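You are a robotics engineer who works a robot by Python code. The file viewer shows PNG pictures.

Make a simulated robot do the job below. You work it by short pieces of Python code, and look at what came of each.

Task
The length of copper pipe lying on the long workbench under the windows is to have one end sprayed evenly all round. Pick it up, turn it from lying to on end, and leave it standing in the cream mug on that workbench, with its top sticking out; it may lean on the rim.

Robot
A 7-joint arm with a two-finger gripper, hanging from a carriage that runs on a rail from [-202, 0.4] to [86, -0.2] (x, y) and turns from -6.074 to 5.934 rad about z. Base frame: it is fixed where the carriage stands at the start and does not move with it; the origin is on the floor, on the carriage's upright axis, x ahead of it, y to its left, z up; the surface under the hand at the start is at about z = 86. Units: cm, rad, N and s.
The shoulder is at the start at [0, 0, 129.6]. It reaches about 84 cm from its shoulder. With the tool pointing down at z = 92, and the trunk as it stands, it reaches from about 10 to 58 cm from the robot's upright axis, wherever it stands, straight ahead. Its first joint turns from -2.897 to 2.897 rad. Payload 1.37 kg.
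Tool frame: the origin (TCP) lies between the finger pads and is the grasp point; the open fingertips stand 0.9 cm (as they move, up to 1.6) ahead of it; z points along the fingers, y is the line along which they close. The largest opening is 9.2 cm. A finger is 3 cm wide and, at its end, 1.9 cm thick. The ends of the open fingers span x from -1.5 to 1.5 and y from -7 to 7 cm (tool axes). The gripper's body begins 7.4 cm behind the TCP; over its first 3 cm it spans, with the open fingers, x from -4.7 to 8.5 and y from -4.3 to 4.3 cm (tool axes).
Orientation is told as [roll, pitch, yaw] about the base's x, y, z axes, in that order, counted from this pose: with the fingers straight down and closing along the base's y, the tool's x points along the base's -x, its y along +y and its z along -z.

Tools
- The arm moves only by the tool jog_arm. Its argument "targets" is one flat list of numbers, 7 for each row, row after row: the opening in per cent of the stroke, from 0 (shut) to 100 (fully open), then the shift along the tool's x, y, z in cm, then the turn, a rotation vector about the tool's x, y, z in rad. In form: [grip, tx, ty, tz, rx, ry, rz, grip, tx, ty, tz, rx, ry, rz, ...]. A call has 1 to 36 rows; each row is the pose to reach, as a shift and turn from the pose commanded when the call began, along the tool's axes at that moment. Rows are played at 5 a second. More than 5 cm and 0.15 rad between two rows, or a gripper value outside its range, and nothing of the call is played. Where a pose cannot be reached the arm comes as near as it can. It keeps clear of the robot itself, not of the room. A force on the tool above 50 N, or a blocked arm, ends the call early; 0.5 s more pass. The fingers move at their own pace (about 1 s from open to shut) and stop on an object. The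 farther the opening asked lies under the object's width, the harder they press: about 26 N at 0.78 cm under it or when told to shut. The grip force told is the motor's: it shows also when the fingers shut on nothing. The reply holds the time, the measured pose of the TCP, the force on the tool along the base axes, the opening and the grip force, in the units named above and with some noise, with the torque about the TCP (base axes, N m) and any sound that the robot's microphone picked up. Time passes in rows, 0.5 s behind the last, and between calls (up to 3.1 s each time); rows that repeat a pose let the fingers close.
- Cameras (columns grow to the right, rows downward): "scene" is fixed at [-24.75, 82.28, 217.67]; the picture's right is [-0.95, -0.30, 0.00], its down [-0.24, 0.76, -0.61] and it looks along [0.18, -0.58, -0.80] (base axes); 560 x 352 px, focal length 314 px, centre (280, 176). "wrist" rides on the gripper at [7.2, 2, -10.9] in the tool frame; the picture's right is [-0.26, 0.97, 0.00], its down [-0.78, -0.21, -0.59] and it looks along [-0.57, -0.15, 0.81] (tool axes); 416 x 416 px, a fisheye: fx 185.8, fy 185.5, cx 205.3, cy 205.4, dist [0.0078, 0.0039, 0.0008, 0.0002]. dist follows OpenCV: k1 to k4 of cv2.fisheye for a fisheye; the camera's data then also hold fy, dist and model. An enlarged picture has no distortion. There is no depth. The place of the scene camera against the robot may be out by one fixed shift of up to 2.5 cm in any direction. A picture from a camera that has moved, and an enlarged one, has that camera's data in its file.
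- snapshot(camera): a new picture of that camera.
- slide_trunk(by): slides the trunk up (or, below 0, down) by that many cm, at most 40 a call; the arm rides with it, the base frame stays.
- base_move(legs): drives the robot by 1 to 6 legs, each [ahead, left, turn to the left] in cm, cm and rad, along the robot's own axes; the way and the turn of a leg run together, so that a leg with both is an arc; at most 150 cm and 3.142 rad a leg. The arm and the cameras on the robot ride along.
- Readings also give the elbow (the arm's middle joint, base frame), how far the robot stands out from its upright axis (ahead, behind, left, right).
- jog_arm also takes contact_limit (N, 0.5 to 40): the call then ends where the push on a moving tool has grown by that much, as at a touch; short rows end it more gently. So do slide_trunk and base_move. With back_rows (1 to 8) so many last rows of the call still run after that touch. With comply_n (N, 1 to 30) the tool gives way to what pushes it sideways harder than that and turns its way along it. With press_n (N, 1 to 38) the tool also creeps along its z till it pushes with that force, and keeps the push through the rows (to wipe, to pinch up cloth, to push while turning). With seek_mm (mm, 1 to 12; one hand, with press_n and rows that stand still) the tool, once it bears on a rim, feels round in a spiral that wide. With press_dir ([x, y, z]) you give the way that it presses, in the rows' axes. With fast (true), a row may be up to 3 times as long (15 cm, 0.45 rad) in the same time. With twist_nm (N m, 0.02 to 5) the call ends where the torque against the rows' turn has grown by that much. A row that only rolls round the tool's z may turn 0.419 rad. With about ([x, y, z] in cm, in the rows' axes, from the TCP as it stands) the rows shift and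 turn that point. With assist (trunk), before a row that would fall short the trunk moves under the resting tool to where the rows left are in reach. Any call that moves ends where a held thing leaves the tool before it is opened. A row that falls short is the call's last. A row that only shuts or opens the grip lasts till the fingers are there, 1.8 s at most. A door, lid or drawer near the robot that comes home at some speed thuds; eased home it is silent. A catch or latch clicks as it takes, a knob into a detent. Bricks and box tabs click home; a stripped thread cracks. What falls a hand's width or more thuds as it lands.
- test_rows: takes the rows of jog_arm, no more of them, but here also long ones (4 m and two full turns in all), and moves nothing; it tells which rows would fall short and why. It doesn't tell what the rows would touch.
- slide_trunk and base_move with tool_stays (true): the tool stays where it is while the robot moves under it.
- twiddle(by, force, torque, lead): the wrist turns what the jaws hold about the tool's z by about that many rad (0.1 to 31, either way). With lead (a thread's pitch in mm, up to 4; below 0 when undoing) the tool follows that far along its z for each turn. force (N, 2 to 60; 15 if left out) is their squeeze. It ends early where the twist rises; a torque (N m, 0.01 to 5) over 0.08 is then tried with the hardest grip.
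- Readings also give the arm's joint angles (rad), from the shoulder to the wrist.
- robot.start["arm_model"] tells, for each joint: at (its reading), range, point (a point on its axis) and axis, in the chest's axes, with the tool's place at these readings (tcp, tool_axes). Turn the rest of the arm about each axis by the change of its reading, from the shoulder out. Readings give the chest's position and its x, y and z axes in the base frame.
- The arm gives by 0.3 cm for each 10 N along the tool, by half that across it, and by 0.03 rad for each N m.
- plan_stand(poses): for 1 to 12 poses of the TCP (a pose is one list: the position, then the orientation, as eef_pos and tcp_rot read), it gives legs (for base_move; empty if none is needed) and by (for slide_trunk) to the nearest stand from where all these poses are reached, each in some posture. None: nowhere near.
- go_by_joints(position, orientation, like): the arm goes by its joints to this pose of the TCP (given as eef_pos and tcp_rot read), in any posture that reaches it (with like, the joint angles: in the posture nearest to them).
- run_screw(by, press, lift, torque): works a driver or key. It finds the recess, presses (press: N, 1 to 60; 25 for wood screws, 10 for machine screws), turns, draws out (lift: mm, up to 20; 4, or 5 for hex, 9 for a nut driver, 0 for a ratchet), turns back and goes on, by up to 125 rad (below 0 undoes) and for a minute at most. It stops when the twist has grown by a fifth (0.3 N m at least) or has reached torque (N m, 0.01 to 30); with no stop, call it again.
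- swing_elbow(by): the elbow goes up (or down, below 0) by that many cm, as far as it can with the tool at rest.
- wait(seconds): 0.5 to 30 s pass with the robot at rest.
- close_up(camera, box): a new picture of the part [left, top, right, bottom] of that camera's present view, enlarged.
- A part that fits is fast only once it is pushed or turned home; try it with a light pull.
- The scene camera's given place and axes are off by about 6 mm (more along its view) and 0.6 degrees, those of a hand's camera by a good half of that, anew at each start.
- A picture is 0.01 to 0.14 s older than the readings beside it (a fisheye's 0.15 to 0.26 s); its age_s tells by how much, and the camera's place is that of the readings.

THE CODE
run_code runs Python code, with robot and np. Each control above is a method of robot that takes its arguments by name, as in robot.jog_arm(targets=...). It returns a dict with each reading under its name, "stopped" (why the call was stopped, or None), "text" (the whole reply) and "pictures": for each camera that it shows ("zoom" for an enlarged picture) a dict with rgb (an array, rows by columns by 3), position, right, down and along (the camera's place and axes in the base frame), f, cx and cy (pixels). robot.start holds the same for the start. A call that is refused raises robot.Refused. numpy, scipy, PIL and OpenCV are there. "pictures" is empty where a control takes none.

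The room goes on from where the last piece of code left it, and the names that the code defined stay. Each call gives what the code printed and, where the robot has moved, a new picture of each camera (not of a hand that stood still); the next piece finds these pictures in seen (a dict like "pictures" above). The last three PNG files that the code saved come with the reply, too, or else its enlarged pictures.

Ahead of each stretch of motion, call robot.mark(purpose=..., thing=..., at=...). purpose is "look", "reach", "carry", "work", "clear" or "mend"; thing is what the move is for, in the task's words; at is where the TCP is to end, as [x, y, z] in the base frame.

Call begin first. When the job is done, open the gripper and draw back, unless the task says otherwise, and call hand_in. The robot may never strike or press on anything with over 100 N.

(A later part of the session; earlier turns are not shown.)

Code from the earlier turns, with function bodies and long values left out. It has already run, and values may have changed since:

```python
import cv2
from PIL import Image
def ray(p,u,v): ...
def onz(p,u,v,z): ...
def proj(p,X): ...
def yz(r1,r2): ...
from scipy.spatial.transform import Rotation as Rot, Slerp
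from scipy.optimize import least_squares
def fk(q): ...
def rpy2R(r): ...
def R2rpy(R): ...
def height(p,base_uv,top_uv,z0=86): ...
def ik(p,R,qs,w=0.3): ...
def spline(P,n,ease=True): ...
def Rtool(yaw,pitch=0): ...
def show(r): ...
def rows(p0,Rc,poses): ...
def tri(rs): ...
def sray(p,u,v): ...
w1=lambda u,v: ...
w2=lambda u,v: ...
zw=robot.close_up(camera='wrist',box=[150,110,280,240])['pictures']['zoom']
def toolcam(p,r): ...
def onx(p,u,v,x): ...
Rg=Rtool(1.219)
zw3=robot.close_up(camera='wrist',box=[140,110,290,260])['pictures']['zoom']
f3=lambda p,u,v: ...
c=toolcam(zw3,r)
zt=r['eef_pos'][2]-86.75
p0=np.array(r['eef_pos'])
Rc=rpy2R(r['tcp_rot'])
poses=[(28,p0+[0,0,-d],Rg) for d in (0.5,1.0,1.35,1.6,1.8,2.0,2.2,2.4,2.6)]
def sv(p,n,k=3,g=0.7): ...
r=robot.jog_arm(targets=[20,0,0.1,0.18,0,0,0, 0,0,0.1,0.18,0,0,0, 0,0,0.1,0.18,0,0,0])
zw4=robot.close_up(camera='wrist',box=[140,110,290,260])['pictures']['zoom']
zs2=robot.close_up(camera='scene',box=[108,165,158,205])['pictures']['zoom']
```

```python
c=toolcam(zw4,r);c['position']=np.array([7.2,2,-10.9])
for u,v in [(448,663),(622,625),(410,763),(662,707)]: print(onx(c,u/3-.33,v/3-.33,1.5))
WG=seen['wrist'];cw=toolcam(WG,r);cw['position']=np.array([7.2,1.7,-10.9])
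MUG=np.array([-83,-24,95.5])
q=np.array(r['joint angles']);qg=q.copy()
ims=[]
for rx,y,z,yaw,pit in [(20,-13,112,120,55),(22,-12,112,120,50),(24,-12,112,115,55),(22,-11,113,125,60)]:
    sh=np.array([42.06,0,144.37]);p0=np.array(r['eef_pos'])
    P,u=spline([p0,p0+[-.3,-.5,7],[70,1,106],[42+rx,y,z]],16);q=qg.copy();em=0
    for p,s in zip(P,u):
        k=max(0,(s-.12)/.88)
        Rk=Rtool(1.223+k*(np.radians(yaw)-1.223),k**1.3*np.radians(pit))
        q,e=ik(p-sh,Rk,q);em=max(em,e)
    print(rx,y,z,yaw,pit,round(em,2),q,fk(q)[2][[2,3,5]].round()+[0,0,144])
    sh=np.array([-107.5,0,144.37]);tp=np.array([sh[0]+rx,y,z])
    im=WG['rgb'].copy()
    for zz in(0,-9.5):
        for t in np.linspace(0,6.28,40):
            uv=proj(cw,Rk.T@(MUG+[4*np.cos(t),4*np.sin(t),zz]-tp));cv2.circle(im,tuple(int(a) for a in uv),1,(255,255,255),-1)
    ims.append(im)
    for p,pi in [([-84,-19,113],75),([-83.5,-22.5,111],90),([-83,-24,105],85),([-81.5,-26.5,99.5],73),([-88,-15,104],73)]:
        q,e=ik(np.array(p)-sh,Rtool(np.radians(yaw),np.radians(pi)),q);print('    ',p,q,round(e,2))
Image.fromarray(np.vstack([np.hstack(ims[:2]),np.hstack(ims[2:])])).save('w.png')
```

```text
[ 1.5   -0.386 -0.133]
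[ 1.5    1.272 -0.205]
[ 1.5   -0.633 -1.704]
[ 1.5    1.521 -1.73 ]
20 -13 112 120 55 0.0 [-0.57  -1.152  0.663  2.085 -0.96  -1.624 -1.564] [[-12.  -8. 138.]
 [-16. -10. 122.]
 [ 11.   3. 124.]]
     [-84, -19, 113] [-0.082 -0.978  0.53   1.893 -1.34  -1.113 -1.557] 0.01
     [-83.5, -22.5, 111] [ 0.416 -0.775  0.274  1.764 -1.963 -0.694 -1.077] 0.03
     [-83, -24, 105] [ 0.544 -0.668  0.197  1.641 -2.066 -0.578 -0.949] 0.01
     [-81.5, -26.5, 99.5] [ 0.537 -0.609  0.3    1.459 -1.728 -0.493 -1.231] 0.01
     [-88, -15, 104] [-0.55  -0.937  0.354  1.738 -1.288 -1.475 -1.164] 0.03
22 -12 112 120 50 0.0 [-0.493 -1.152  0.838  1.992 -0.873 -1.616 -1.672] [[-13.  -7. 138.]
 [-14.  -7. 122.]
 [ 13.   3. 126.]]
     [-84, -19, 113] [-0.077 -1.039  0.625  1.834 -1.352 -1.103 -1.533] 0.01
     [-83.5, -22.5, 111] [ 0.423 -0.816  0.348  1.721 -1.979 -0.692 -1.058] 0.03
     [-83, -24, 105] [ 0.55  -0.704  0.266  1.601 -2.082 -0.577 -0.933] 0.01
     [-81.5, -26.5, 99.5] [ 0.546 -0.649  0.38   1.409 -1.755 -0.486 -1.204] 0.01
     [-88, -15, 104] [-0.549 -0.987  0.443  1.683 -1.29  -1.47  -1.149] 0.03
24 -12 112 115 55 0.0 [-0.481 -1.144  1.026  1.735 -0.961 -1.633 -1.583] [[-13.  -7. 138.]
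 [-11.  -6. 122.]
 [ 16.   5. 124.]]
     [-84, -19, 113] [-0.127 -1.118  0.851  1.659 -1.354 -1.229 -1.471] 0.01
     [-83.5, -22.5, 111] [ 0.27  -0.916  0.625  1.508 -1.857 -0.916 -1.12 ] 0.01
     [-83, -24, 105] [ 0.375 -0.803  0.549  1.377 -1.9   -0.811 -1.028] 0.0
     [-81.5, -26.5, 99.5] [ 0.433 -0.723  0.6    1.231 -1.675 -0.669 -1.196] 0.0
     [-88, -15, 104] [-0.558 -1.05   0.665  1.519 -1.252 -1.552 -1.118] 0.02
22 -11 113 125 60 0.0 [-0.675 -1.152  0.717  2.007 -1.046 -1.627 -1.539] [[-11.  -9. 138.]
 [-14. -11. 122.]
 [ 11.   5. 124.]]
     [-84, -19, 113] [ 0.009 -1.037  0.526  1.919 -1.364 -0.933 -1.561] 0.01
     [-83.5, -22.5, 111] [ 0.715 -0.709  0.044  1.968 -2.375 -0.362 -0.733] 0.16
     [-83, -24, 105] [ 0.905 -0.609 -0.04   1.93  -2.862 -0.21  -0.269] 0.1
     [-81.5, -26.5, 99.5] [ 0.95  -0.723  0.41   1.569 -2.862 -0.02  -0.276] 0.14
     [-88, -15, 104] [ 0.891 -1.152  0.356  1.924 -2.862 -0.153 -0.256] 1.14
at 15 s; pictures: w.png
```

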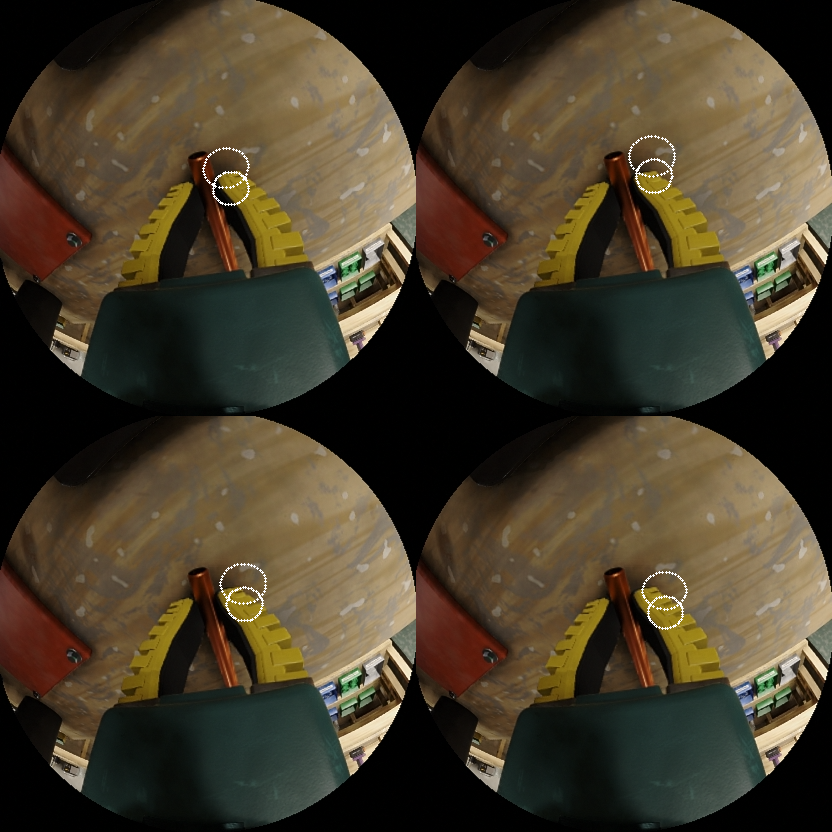

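```python
robot.mark(purpose='carry',thing='copper pipe',at=[-82,-26,99.5])
r=robot.jog_arm(targets=[0,0,0,-0.6,0,0,0, 0,0,0,-1.7,0,0,0, 0,0.1,0,-3.2,0,0,0]);show(r)
zw5=robot.close_up(camera='wrist',box=[140,110,290,260])['pictures']['zoom']
zs2=robot.close_up(camera='scene',box=[108,165,158,205])['pictures']['zoom']
sv(zw5,'w.png');sv(zs2,'z.png',2)
p0=np.array(r['eef_pos']);Rc=rpy2R(r['tcp_rot'])
YAW=np.radians(110)
P,u=spline([p0,p0+[-.6,-1.2,6.5],[70,0,108],[64,-13,114.5]],15)
poses=[(0,p,Rtool(1.223+s*(YAW-1.223),s**1.3*np.radians(48))) for p,s in zip(P,u)]
T=rows(p0,Rc,poses);print(robot.test_rows(targets=T)['text'])
print(np.array([p+R@[-13.3,0,.8] for _,p,R in poses]))
```

```text
{'stopped': None, 'time_s': 16.1, 'eef_pos': [73.48, 11.16, 90.68], 'tcp_rot': [0.001, -0.003, 1.223], 'ft_force': [0.8, -0.9, -0.5], 'moment': [-0.02, -0.04, 0.03], 'width': 0.45, 'finger_force': 28.2, 'joint angles': [-0.529, -0.342, 0.7, 1.222, 0.002, -1.576, -0.695], 'robot x, y, heading': [42.21, 0.19, 0.002], 'chest position': [42.05, -0.02, 144.37], 'stands out': [35.9, 12.4, 20.8, 10.0]}
["joints allow a turn about the tool's z of: [3.665, -2.269]"]
every row is in reach
[[ 77.573  23.615  91.121]
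 [ 76.969  23.478  92.664]
 [ 76.207  23.112  94.396]
 [ 75.281  22.282  96.165]
 [ 74.188  20.825  97.837]
 [ 72.936  18.749  99.33 ]
 [ 71.539  16.148 100.589]
 [ 70.023  13.189 101.592]
 [ 68.425  10.074 102.339]
 [ 66.816   6.949 102.87 ]
 [ 65.285   3.913 103.247]
 [ 63.908   1.069 103.528]
 [ 62.74   -1.471 103.75 ]
 [ 61.818  -3.595 103.935]
 [ 61.16   -5.196 104.081]]
at 16 s; pictures: scene, wrist, w.png, z.png
```

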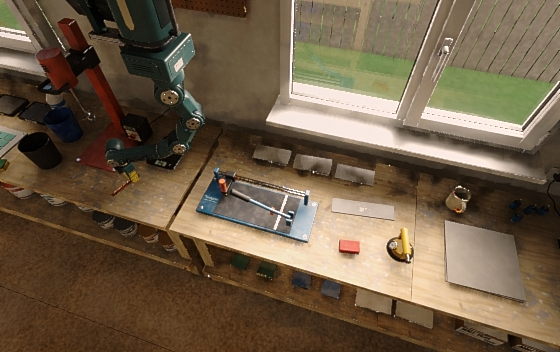

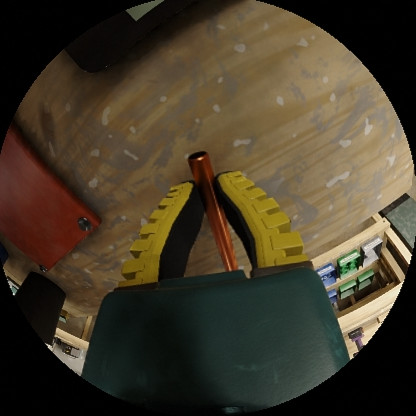

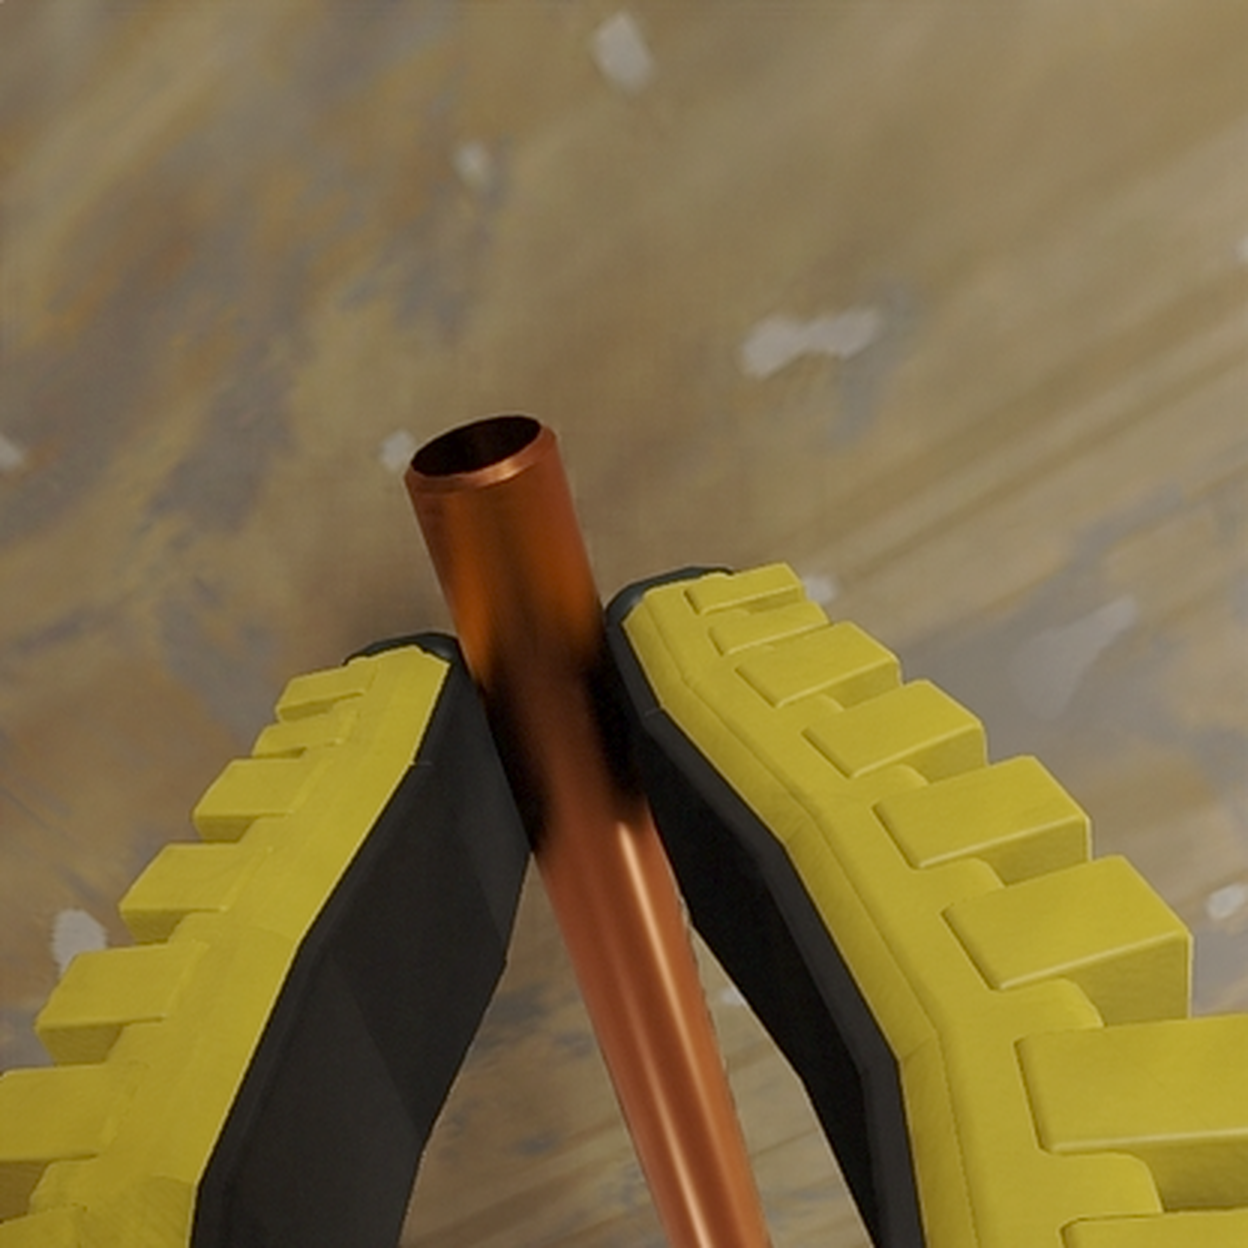

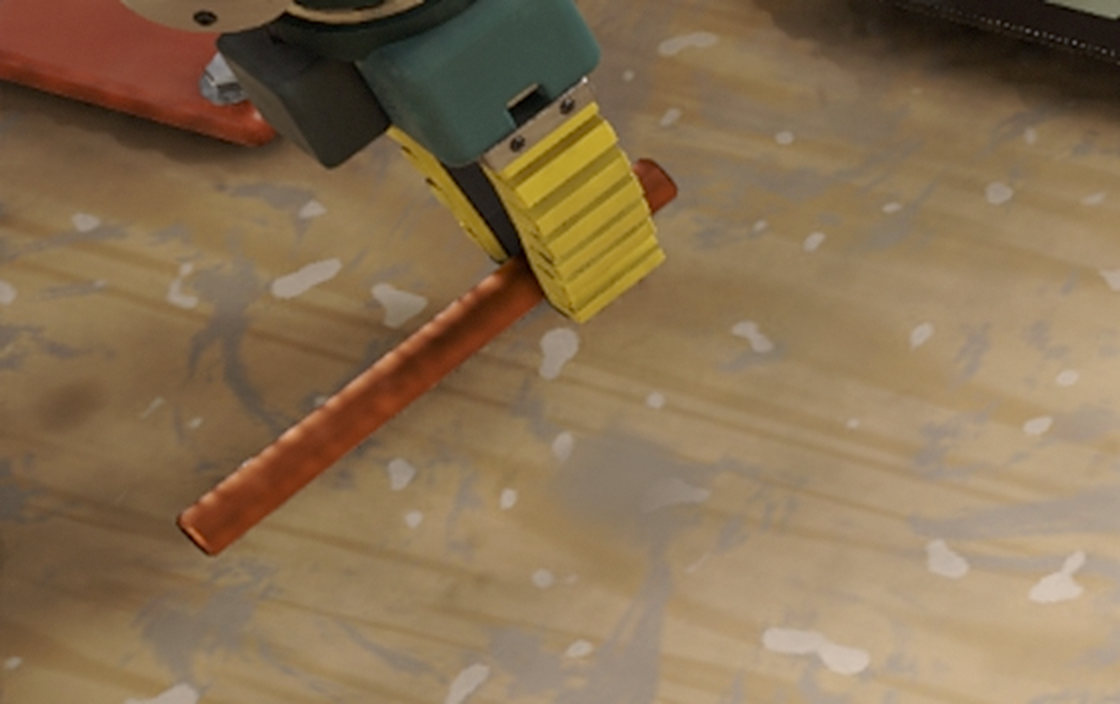

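```python
r=robot.jog_arm(targets=T);show(r);print(r['elbow'])
print(fk(np.array(r['joint angles']))[2]+r['chest position'])
```

```text
{'stopped': None, 'time_s': 19.7, 'eef_pos': [64.01, -12.69, 114.5], 'tcp_rot': [-0.002, 0.836, 1.917], 'ft_force': [-0.4, 0.6, 0.0], 'moment': [-0.01, 0.0, -0.03], 'width': 0.45, 'finger_force': 28.8, 'joint angles': [-0.414, -1.122, 1.021, 1.904, -0.857, -1.773, -1.702], 'robot x, y, heading': [42.21, 0.18, 0.002], 'chest position': [42.06, -0.02, 144.37], 'stands out': [31.0, 20.8, 12.4, 15.5]}
["joints allow a turn about the tool's z of: [4.887, -1.222]"]
[31.07, -4.88, 121.58]
[[ 42.06   -0.02  154.2  ]
 [ 42.06   -0.02  144.37 ]
 [ 29.204  -5.665 137.608]
 [ 30.962  -4.894 121.748]
 [ 40.007  -0.929 120.481]
 [ 58.281   2.785 129.475]
 [ 60.06   -2.091 124.778]]
at 20 s; pictures: scene, wrist
```

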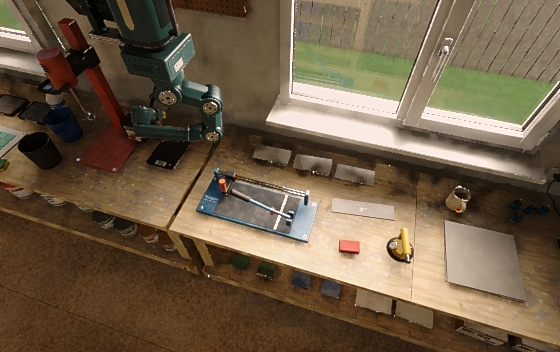

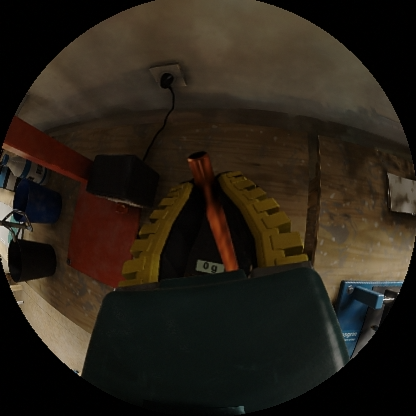

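```python
r=robot.base_move(legs=[[-150,0,0]]);show(r)
W6=robot.snapshot(camera='wrist')['pictures']['wrist']
uv=proj(W6,MUG);print(uv)
zw6=robot.close_up(camera='wrist',box=[int(uv[0]-50),int(uv[1]-40),int(uv[0]+50),int(uv[1]+60)])['pictures']['zoom']
zs6=robot.close_up(camera='scene',box=[430,160,540,240])['pictures']['zoom']
sv(zw6,'w.png');sv(zs6,'z.png',2)
```

```text
{'stopped': None, 'time_s': 27.1, 'eef_pos': [-87.54, -13.15, 114.5], 'tcp_rot': [-0.005, 0.836, 1.886], 'ft_force': [1.0, 0.1, -0.3], 'moment': [-0.01, -0.02, -0.01], 'width': 0.45, 'finger_force': 28.2, 'joint angles': [-0.414, -1.079, 0.965, 1.937, -0.86, -1.784, -1.717], 'robot x, y, heading': [-109.03, 0.59, -0.029], 'chest position': [-108.83, 0.24, 144.27], 'stands out': [31.0, 20.6, 12.4, 15.5]}
[210.41  162.877]
at 27 s; pictures: scene, wrist, w.png, z.png
```

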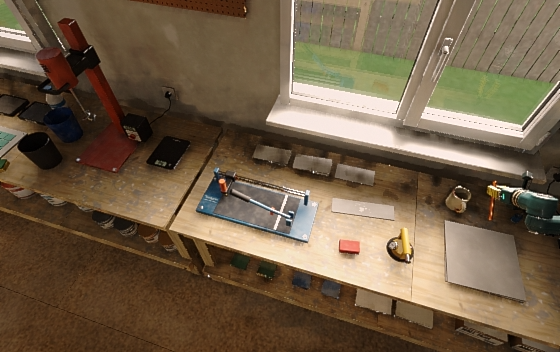

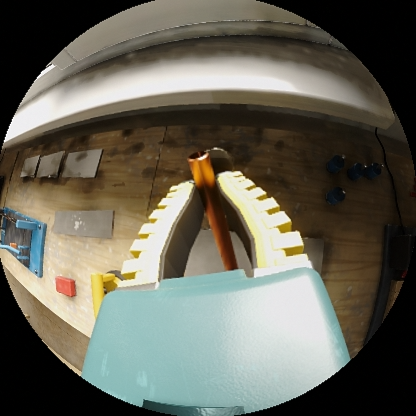

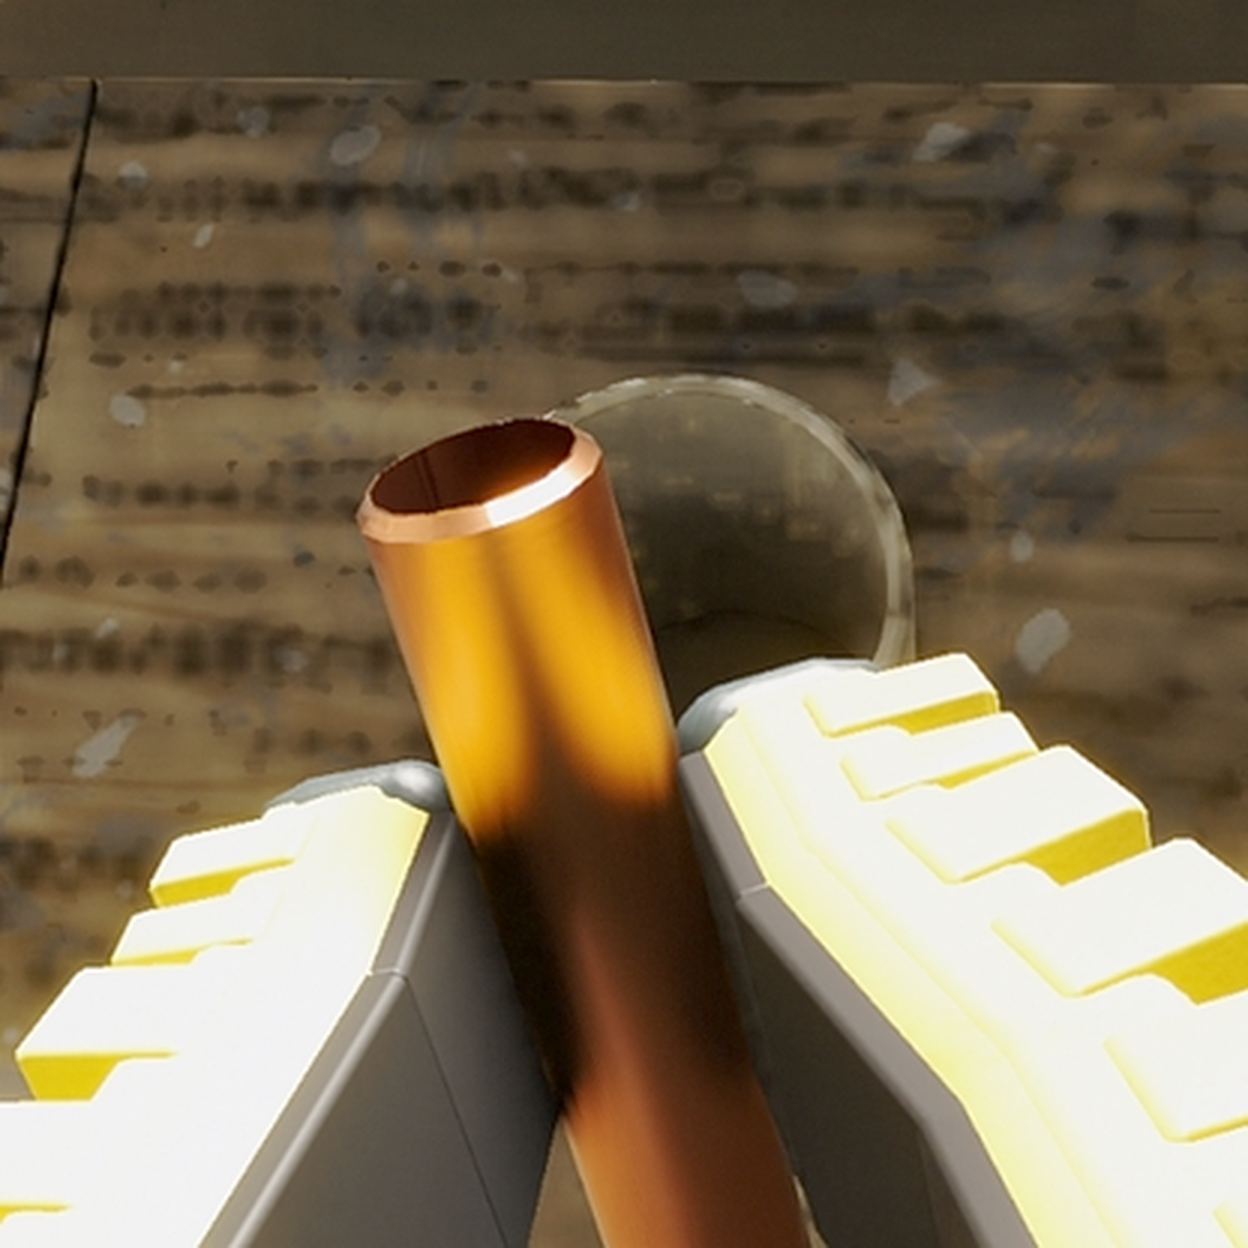

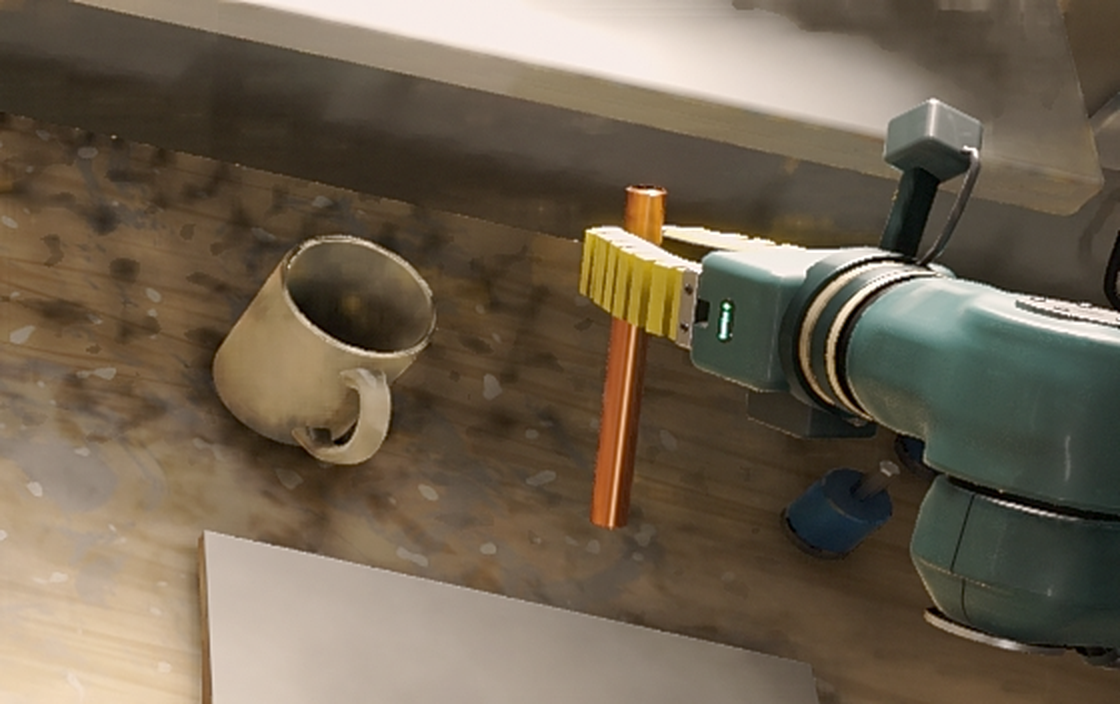

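```python
p0=np.array(r['eef_pos']);Rc=rpy2R(r['tcp_rot'])
PTOP=np.array([2.85,0,.8]);PBOT=np.array([-13.2,0,.8])
def fixw(p,r):
    c=dict(p);c['position']=np.array(r['eef_pos'])+rpy2R(r['tcp_rot'])@[7.2,1.68,-10.9];return c
cw6=fixw(zw6,r);print(cw6['position'],zw6['position'])
for X,uv in [(p0+Rc@PTOP,(646,189)),(p0+Rc@PBOT,(609,523))]:
    print(X,X-onz(zs6,uv[0]/2-.25,uv[1]/2-.25,X[2]))
for a_,b_ in [((1043,640),(491,385)),((127,410),(10,222)),((355,145),(88,152)),((105,748),(24,334))]:
    X=onz(cw6,a_[0]/3-.33,a_[1]/3-.33,86);print(X,X-onz(zs6,b_[0]/2-.25,b_[1]/2-.25,86))
rimw=[(560,408),(620,382),(690,374),(760,383),(830,422),(885,485),(910,560),(906,630)]
rims=[(283,275),(293,248),(330,235),(380,245),(420,275),(436,315),(422,345),(380,357),(335,342),(298,310)]
def circ(P):
    P=np.array(P)[:,:2];f=lambda x:np.linalg.norm(P-x[:2],axis=1)-x[2];s=least_squares(f,[*P.mean(0),4]);return s.x,np.abs(s.fun).max().round(2)
for z in (94.5,95,95.5,96,96.5):
    print(z,circ([onz(cw6,u/3-.33,v/3-.33,z) for u,v in rimw]),circ([onz(zs6,u/2-.25,v/2-.25,z) for u,v in rims]))
base=[(214,368),(220,395),(237,419),(262,435),(288,442)]
Pb=np.array([onz(zs6,u/2-.25,v/2-.25,86.3) for u,v in base]);print(circ(Pb))
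print(least_squares(lambda x:np.linalg.norm(Pb[:,:2]-x,axis=1)-3.9,[-82,-23]).x)
c6=fixw(W6,r);sv(W6,'w.png',3,1)
for X in ([-83,-28,110.8],[-83,-28,107.9]): print(proj(c6,X)*3+1)
o,d=f3(cw6,740,612)
for z in(86.4,86.8,87.2): print('floor edge',o+d*(z-o[2])/d[2])
```

```text
[-90.198 -10.594 127.144] [-90.35 -10.72 127.01]
[-86.76  -15.53  116.078] [-2.404 -0.722 -0.   ]
[-90.096  -5.299 104.17 ] [-2.199 -0.483  0.   ]
[-89.449 -26.674  86.   ] [ 2.999 -0.442  0.   ]
[-68.783 -30.874  86.   ] [-2.499 -1.13   0.   ]
[-73.136 -37.477  86.   ] [-2.619 -1.009  0.   ]
[-69.722 -22.961  86.   ] [-2.368 -1.084  0.   ]
94.5 (array([-83.418, -23.7  ,   4.028]), np.float64(0.02)) (array([-81.704, -23.242,   3.905]), np.float64(0.12))
95 (array([-83.522, -23.499,   3.966]), np.float64(0.02)) (array([-81.472, -22.814,   3.889]), np.float64(0.12))
95.5 (array([-83.626, -23.298,   3.905]), np.float64(0.02)) (array([-81.241, -22.385,   3.873]), np.float64(0.12))
96 (array([-83.73 , -23.098,   3.843]), np.float64(0.02)) (array([-81.01 , -21.957,   3.857]), np.float64(0.12))
96.5 (array([-83.834, -22.897,   3.781]), np.float64(0.02)) (array([-80.779, -21.529,   3.841]), np.float64(0.12))
(array([-80.932, -22.022,   3.419]), np.float64(0.06))
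[-81.333 -22.424]
[584.683 263.538]
[600.158 306.839]
floor edge [-83.332 -26.746  86.4  ]
floor edge [-83.399 -26.588  86.8  ]
floor edge [-83.467 -26.429  87.2  ]
at 27 s; pictures: w.png
```

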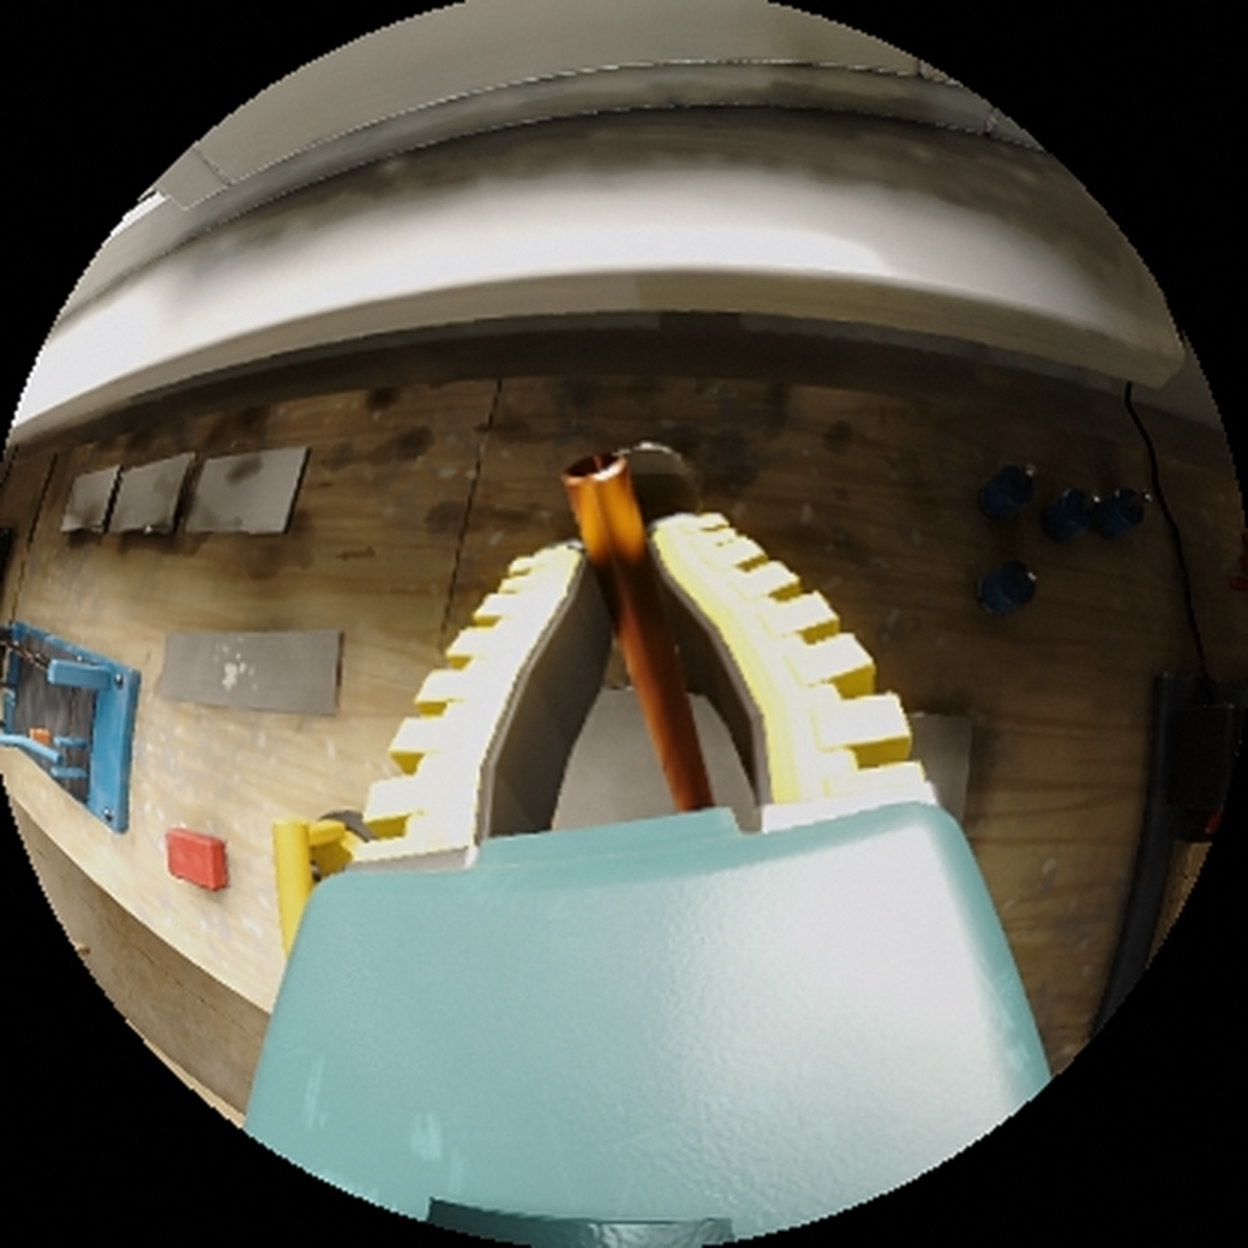

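```python
MC=np.array([-83.65,-23.3]);YAW=np.radians(110);fw=np.array([np.cos(YAW-np.pi),np.sin(YAW-np.pi)])
Bxy=MC-1.0*fw;print(Bxy)
B0=p0+Rc@PBOT
P,u=spline([B0,[-86.3,-16,102],[-84.4,-21.2,99.6],[*Bxy,96.8]],12)
R1=Rtool(YAW,np.radians(87));sl=Slerp([0,1],Rot.from_matrix([Rc,R1]))
poses=[]
for i,(b_,s) in enumerate(zip(P,u)):
    k=min(1,1-(1-min(s,1))**1.25);Rk=sl(k).as_matrix();poses.append((0,b_-Rk@PBOT,Rk))
for _,p,Rk in poses: print(p,p+Rk@PTOP,p+Rk@PBOT)
T=rows(p0,Rc,poses);t=robot.test_rows(targets=T)['text'];print(t)
if 'every row' in t and min((p+Rk@PTOP)[1] for _,p,Rk in poses)>-24.6:
    r=robot.jog_arm(targets=T);show(r)
    zs7=robot.close_up(camera='scene',box=[430,155,520,220])['pictures']['zoom']
    zw7=robot.close_up(camera='wrist',box=[140,140,290,290])['pictures']['zoom']
    sv(zw7,'w.png');sv(zs7,'z.png',2)
```

```text
[-83.992 -22.36 ]
[-87.355 -13.63  114.655] [-86.592 -15.945 116.335] [-89.784  -6.19  103.996]
[-87.1   -14.29  114.835] [-86.364 -16.511 116.649] [-89.348  -7.435 103.752]
[-86.79  -15.098 114.993] [-86.089 -17.196 116.961] [-88.808  -8.973 103.448]
[-86.432 -16.031 115.089] [-85.775 -17.982 117.217] [-88.183 -10.746 103.094]
[-86.03  -17.08  115.089] [-85.423 -18.865 117.37 ] [-87.488 -12.702 102.696]
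[-85.584 -18.239 114.973] [-85.03  -19.849 117.394] [-86.739 -14.788 102.259]
[-85.098 -19.497 114.737] [-84.599 -20.933 117.277] [-85.956 -16.944 101.79 ]
[-84.631 -20.698 114.285] [-84.184 -21.97  116.92 ] [-85.216 -18.965 101.188]
[-84.289 -21.576 113.467] [-83.888 -22.704 116.174] [-84.637 -20.547 100.287]
[-84.122 -22.007 112.283] [-83.758 -23.019 115.041] [-84.281 -21.532  99.068]
[-84.068 -22.149 111.014] [-83.73  -23.081 113.803] [-84.097 -22.057  97.79 ]
[-84.029 -22.259 110.024] [-83.705 -23.15  112.828] [-83.992 -22.36   96.8  ]
every row is in reach
{'stopped': None, 'time_s': 30.3, 'eef_pos': [-84.0, -22.46, 110.03], 'tcp_rot': [0.029, 1.515, 1.958], 'ft_force': [0.4, -0.6, 1.0], 'moment': [0.01, 0.0, -0.01], 'width': 0.45, 'finger_force': 28.2, 'joint angles': [0.101, -0.785, 0.541, 1.52, -1.663, -1.089, -1.269], 'robot x, y, heading': [-109.04, 0.6, -0.029], 'chest position': [-108.85, 0.25, 144.27], 'stands out': [31.0, 18.3, 9.4, 24.1]}
["joints allow a turn about the tool's z of: [4.363, -1.92]"]
at 30 s; pictures: scene, wrist, w.png, z.png
```

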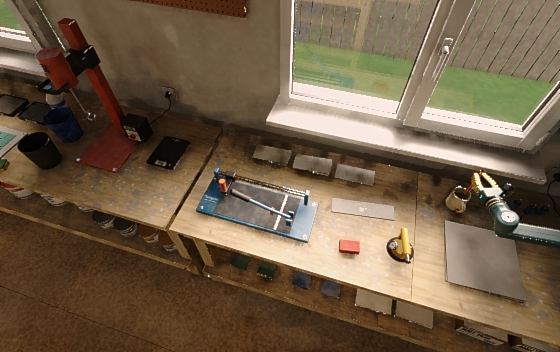

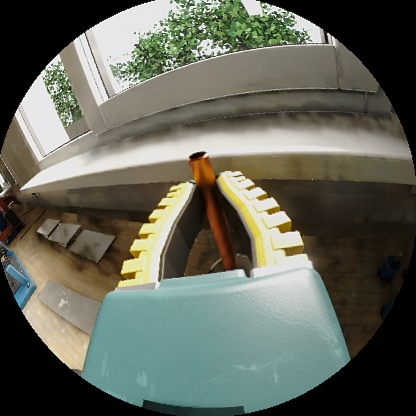

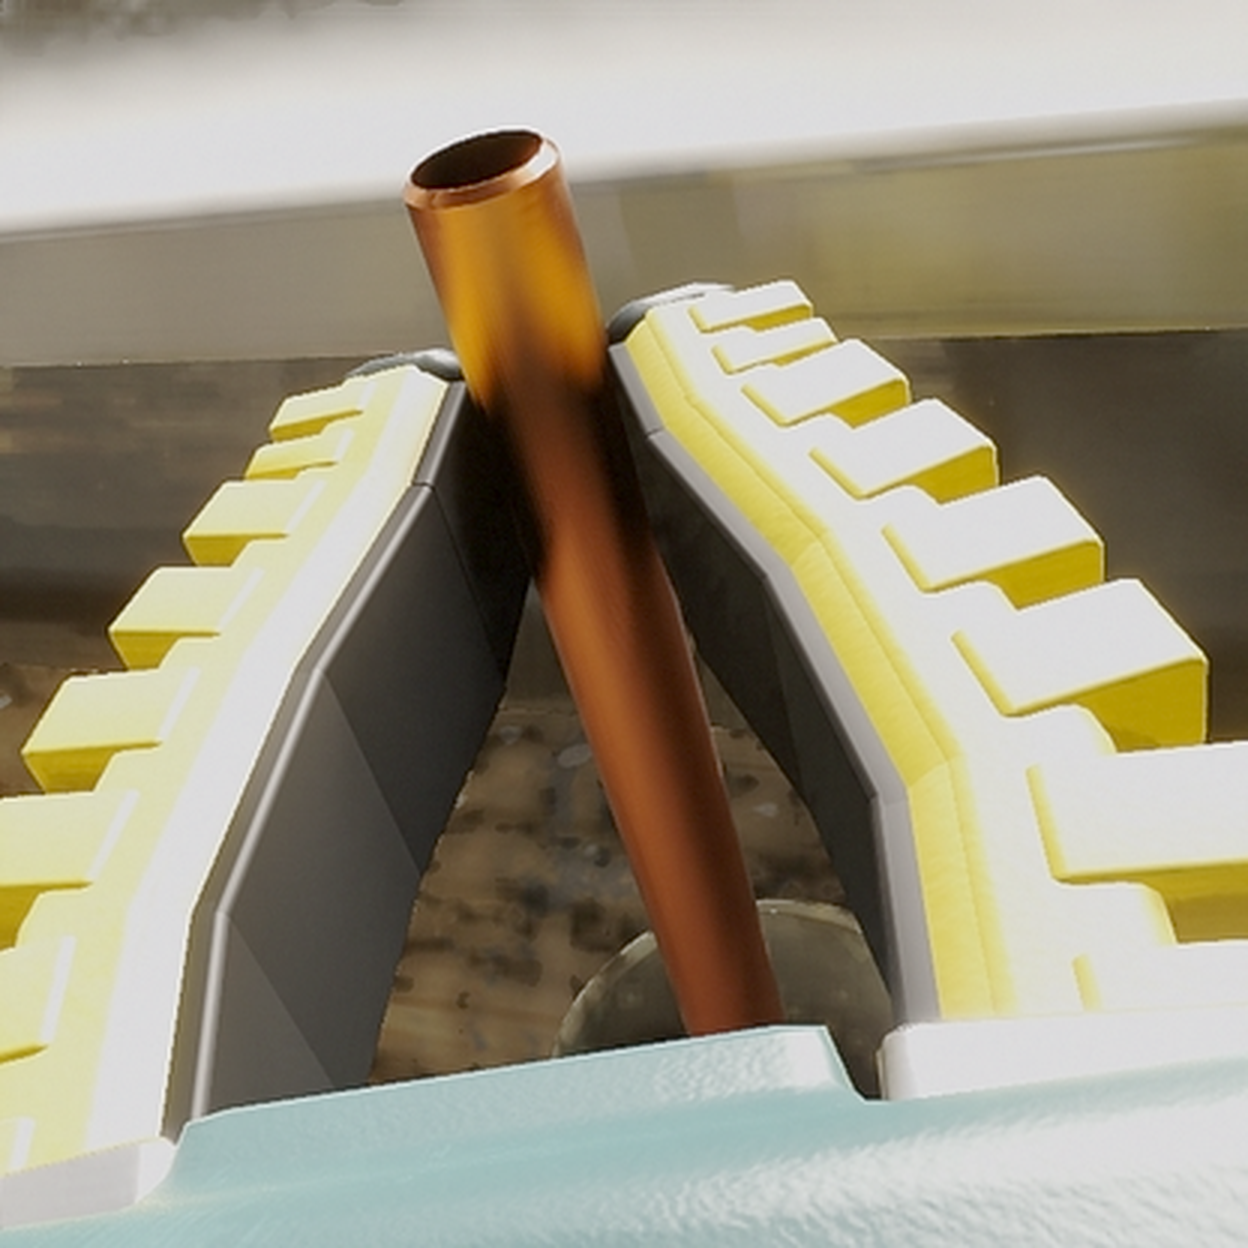

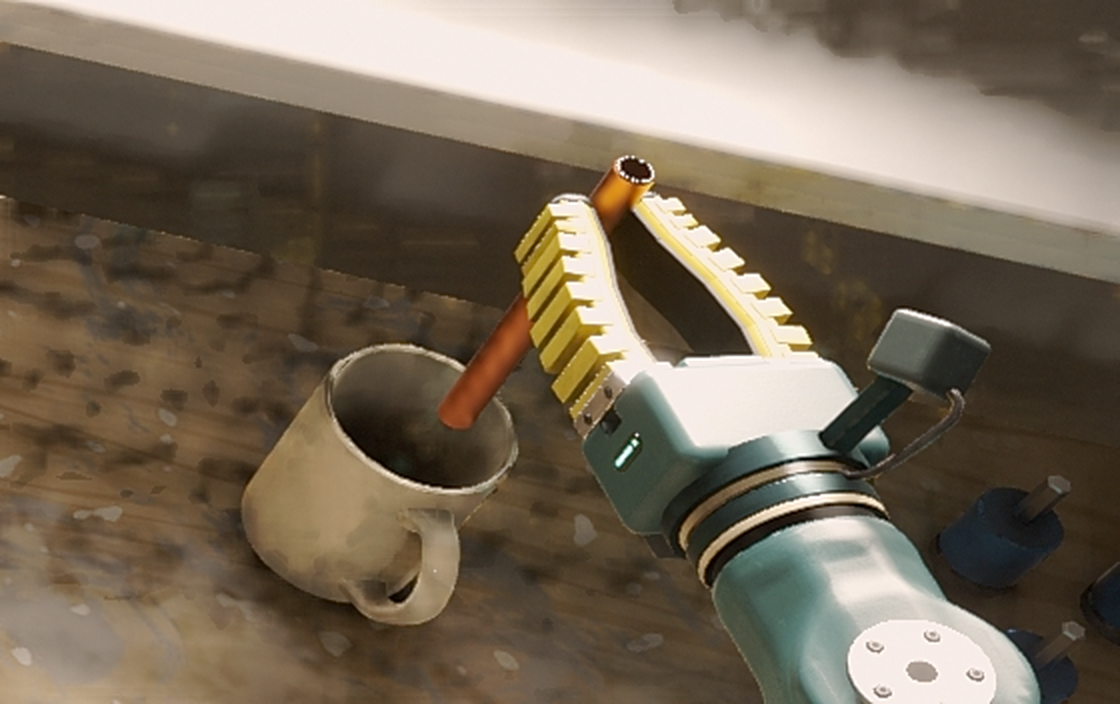

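```python
p0=np.array(r['eef_pos']);Rc=rpy2R(r['tcp_rot']);cw7=fixw(zw7,r)
B0=p0+Rc@PBOT;print(B0,p0+Rc@PTOP)
rim7=[(552,1052),(570,1000),(605,960),(650,930),(765,900),(810,902),(850,912)]
for z in (95,95.6,96.2): print(z,circ([onz(cw7,u/3-.33,v/3-.33,z) for u,v in rim7]))
bs=onz(zs7,456/2-.25,417/2-.25,B0[2]);print('scene pipe end minus rim centre',bs[:2]-[-81.195,-22.3])
print('sill',yz(f3(cw7,1000,335),ray(c6,600/3-.33,313/3-.33)),onz(cw7,1000/3,335/3,107.9))
poses=[]
for bz,pi in [(96.1,87),(94.9,86.7),(93.5,86),(92.1,84.3),(90.8,81.3),(89.7,77.5),(88.8,73.8),(88.2,71.2),(87.8,70)]:
    Rk=Rtool(YAW,np.radians(pi));p=np.array([*Bxy,bz])-Rk@PBOT;poses.append((0,p,Rk));print(p,p+Rk@PTOP,p+Rk@[9,2,-9.5])
T=rows(p0,Rc,poses);print(robot.test_rows(targets=T)['text'])
```

```text
[-83.998 -22.526  96.806] [-83.66  -23.355 112.831]
95 (array([-83.166, -23.941,   3.927]), np.float64(0.07))
95.6 (array([-83.326, -23.66 ,   3.823]), np.float64(0.07))
96.2 (array([-83.485, -23.378,   3.72 ]), np.float64(0.07))
scene pipe end minus rim centre [-0.841  0.647]
sill [-27.023 108.56 ] [-87.536 -27.983 107.9  ]
[-84.029 -22.259 109.324] [-83.705 -23.15  112.128] [-88.992 -14.471 118.809]
[-84.005 -22.324 108.124] [-83.676 -23.228 110.923] [-88.951 -14.582 117.656]
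[-83.95  -22.476 106.724] [-83.609 -23.412 109.511] [-88.856 -14.844 116.364]
[-83.816 -22.844 105.314] [-83.447 -23.858 108.071] [-88.623 -15.485 115.213]
[-83.58  -23.493 103.969] [-83.162 -24.642 106.665] [-88.205 -16.632 114.303]
[-83.282 -24.311 102.76 ] [-82.804 -25.625 105.37 ] [-87.667 -18.11  113.603]
[-82.995 -25.099 101.699] [-82.461 -26.568 104.213] [-87.136 -19.57  112.992]
[-82.796 -25.646 100.954] [-82.223 -27.221 103.394] [-86.759 -20.605 112.535]
[-82.705 -25.896 100.478] [-82.115 -27.519 102.882] [-86.585 -21.084 112.184]
every row is in reach
at 30 s; pictures: scene, wrist
```

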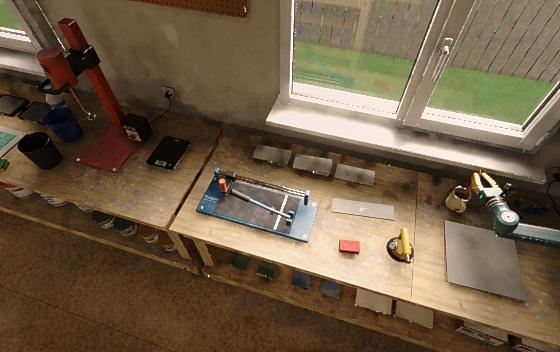

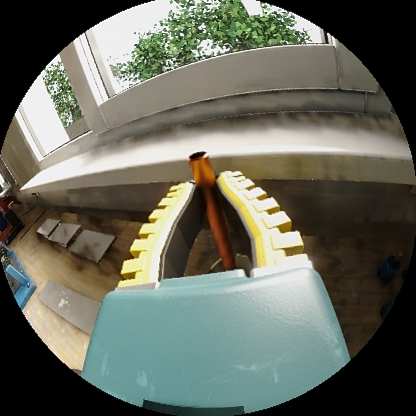

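```python
MC=np.array([-83.4,-23.4]);Bxy=MC-1.0*fw
poses=[]
for bz,pi in [(96.1,87),(94.9,86.8),(93.5,86.3),(92.1,84.8),(90.8,81.8),(89.7,77.8),(88.9,74),(88.3,71.2),(87.9,69.5)]:
    Rk=Rtool(YAW,np.radians(pi));poses.append((0,np.array([*Bxy,bz])-Rk@PBOT,Rk))
r=robot.jog_arm(targets=rows(p0,Rc,poses));show(r)
if not r['stopped'] and np.linalg.norm(r['ft_force'])<3:
    p0=np.array(r['eef_pos']);Rc=rpy2R(r['tcp_rot']);print(p0+Rc@PBOT)
    dn=np.r_[-0.15*fw,-1]
    r=robot.jog_arm(targets=rows(p0,Rc,[(0,p0+dn*d,Rc) for d in np.arange(0.2,1.7,0.18)]),contact_limit=2.5);show(r)
p0=np.array(r['eef_pos']);Rc=rpy2R(r['tcp_rot']);print(p0+Rc@PBOT)
zs8=robot.close_up(camera='scene',box=[430,160,510,220])['pictures']['zoom']
zw8=robot.close_up(camera='wrist',box=[140,140,290,290])['pictures']['zoom']
sv(zw8,'w.png');sv(zs8,'z.png',2)
```

```text
{'stopped': None, 'time_s': 32.4, 'eef_pos': [-82.33, -25.92, 100.52], 'tcp_rot': [-0.008, 1.217, 1.908], 'ft_force': [-0.1, 0.4, -0.3], 'moment': [-0.01, 0.0, -0.01], 'width': 0.45, 'finger_force': 27.8, 'joint angles': [0.241, -0.649, 0.536, 1.328, -1.396, -0.89, -1.389], 'robot x, y, heading': [-109.05, 0.6, -0.029], 'chest position': [-108.85, 0.25, 144.27], 'stands out': [31.0, 16.9, 9.4, 28.0]}
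["joints allow a turn about the tool's z of: [4.363, -1.745]"]
[-83.589 -22.31   87.86 ]
{'stopped': "stopped in row 9: the force on the tool changed by as much as was asked; the commanded pose now lies on the row's line, as far along as the tool got", 'time_s': 34.9, 'eef_pos': [-82.34, -25.95, 99.14], 'tcp_rot': [-0.008, 1.219, 1.908], 'ft_force': [0.8, -0.1, 0.7], 'moment': [0.03, 0.01, 0.03], 'width': 0.45, 'finger_force': 27.8, 'joint angles': [0.243, -0.621, 0.504, 1.292, -1.429, -0.881, -1.337], 'robot x, y, heading': [-109.04, 0.6, -0.029], 'chest position': [-108.84, 0.25, 144.27], 'stands out': [31.0, 16.6, 9.4, 27.8]}
["joints allow a turn about the tool's z of: [4.363, -1.745]", "stopped in row 9: the force on the tool changed by as much as was asked; the commanded pose now lies on the row's line, as far along as the tool got"]
[-83.59  -22.364  86.473]
at 35 s; pictures: scene, wrist, w.png, z.png
```

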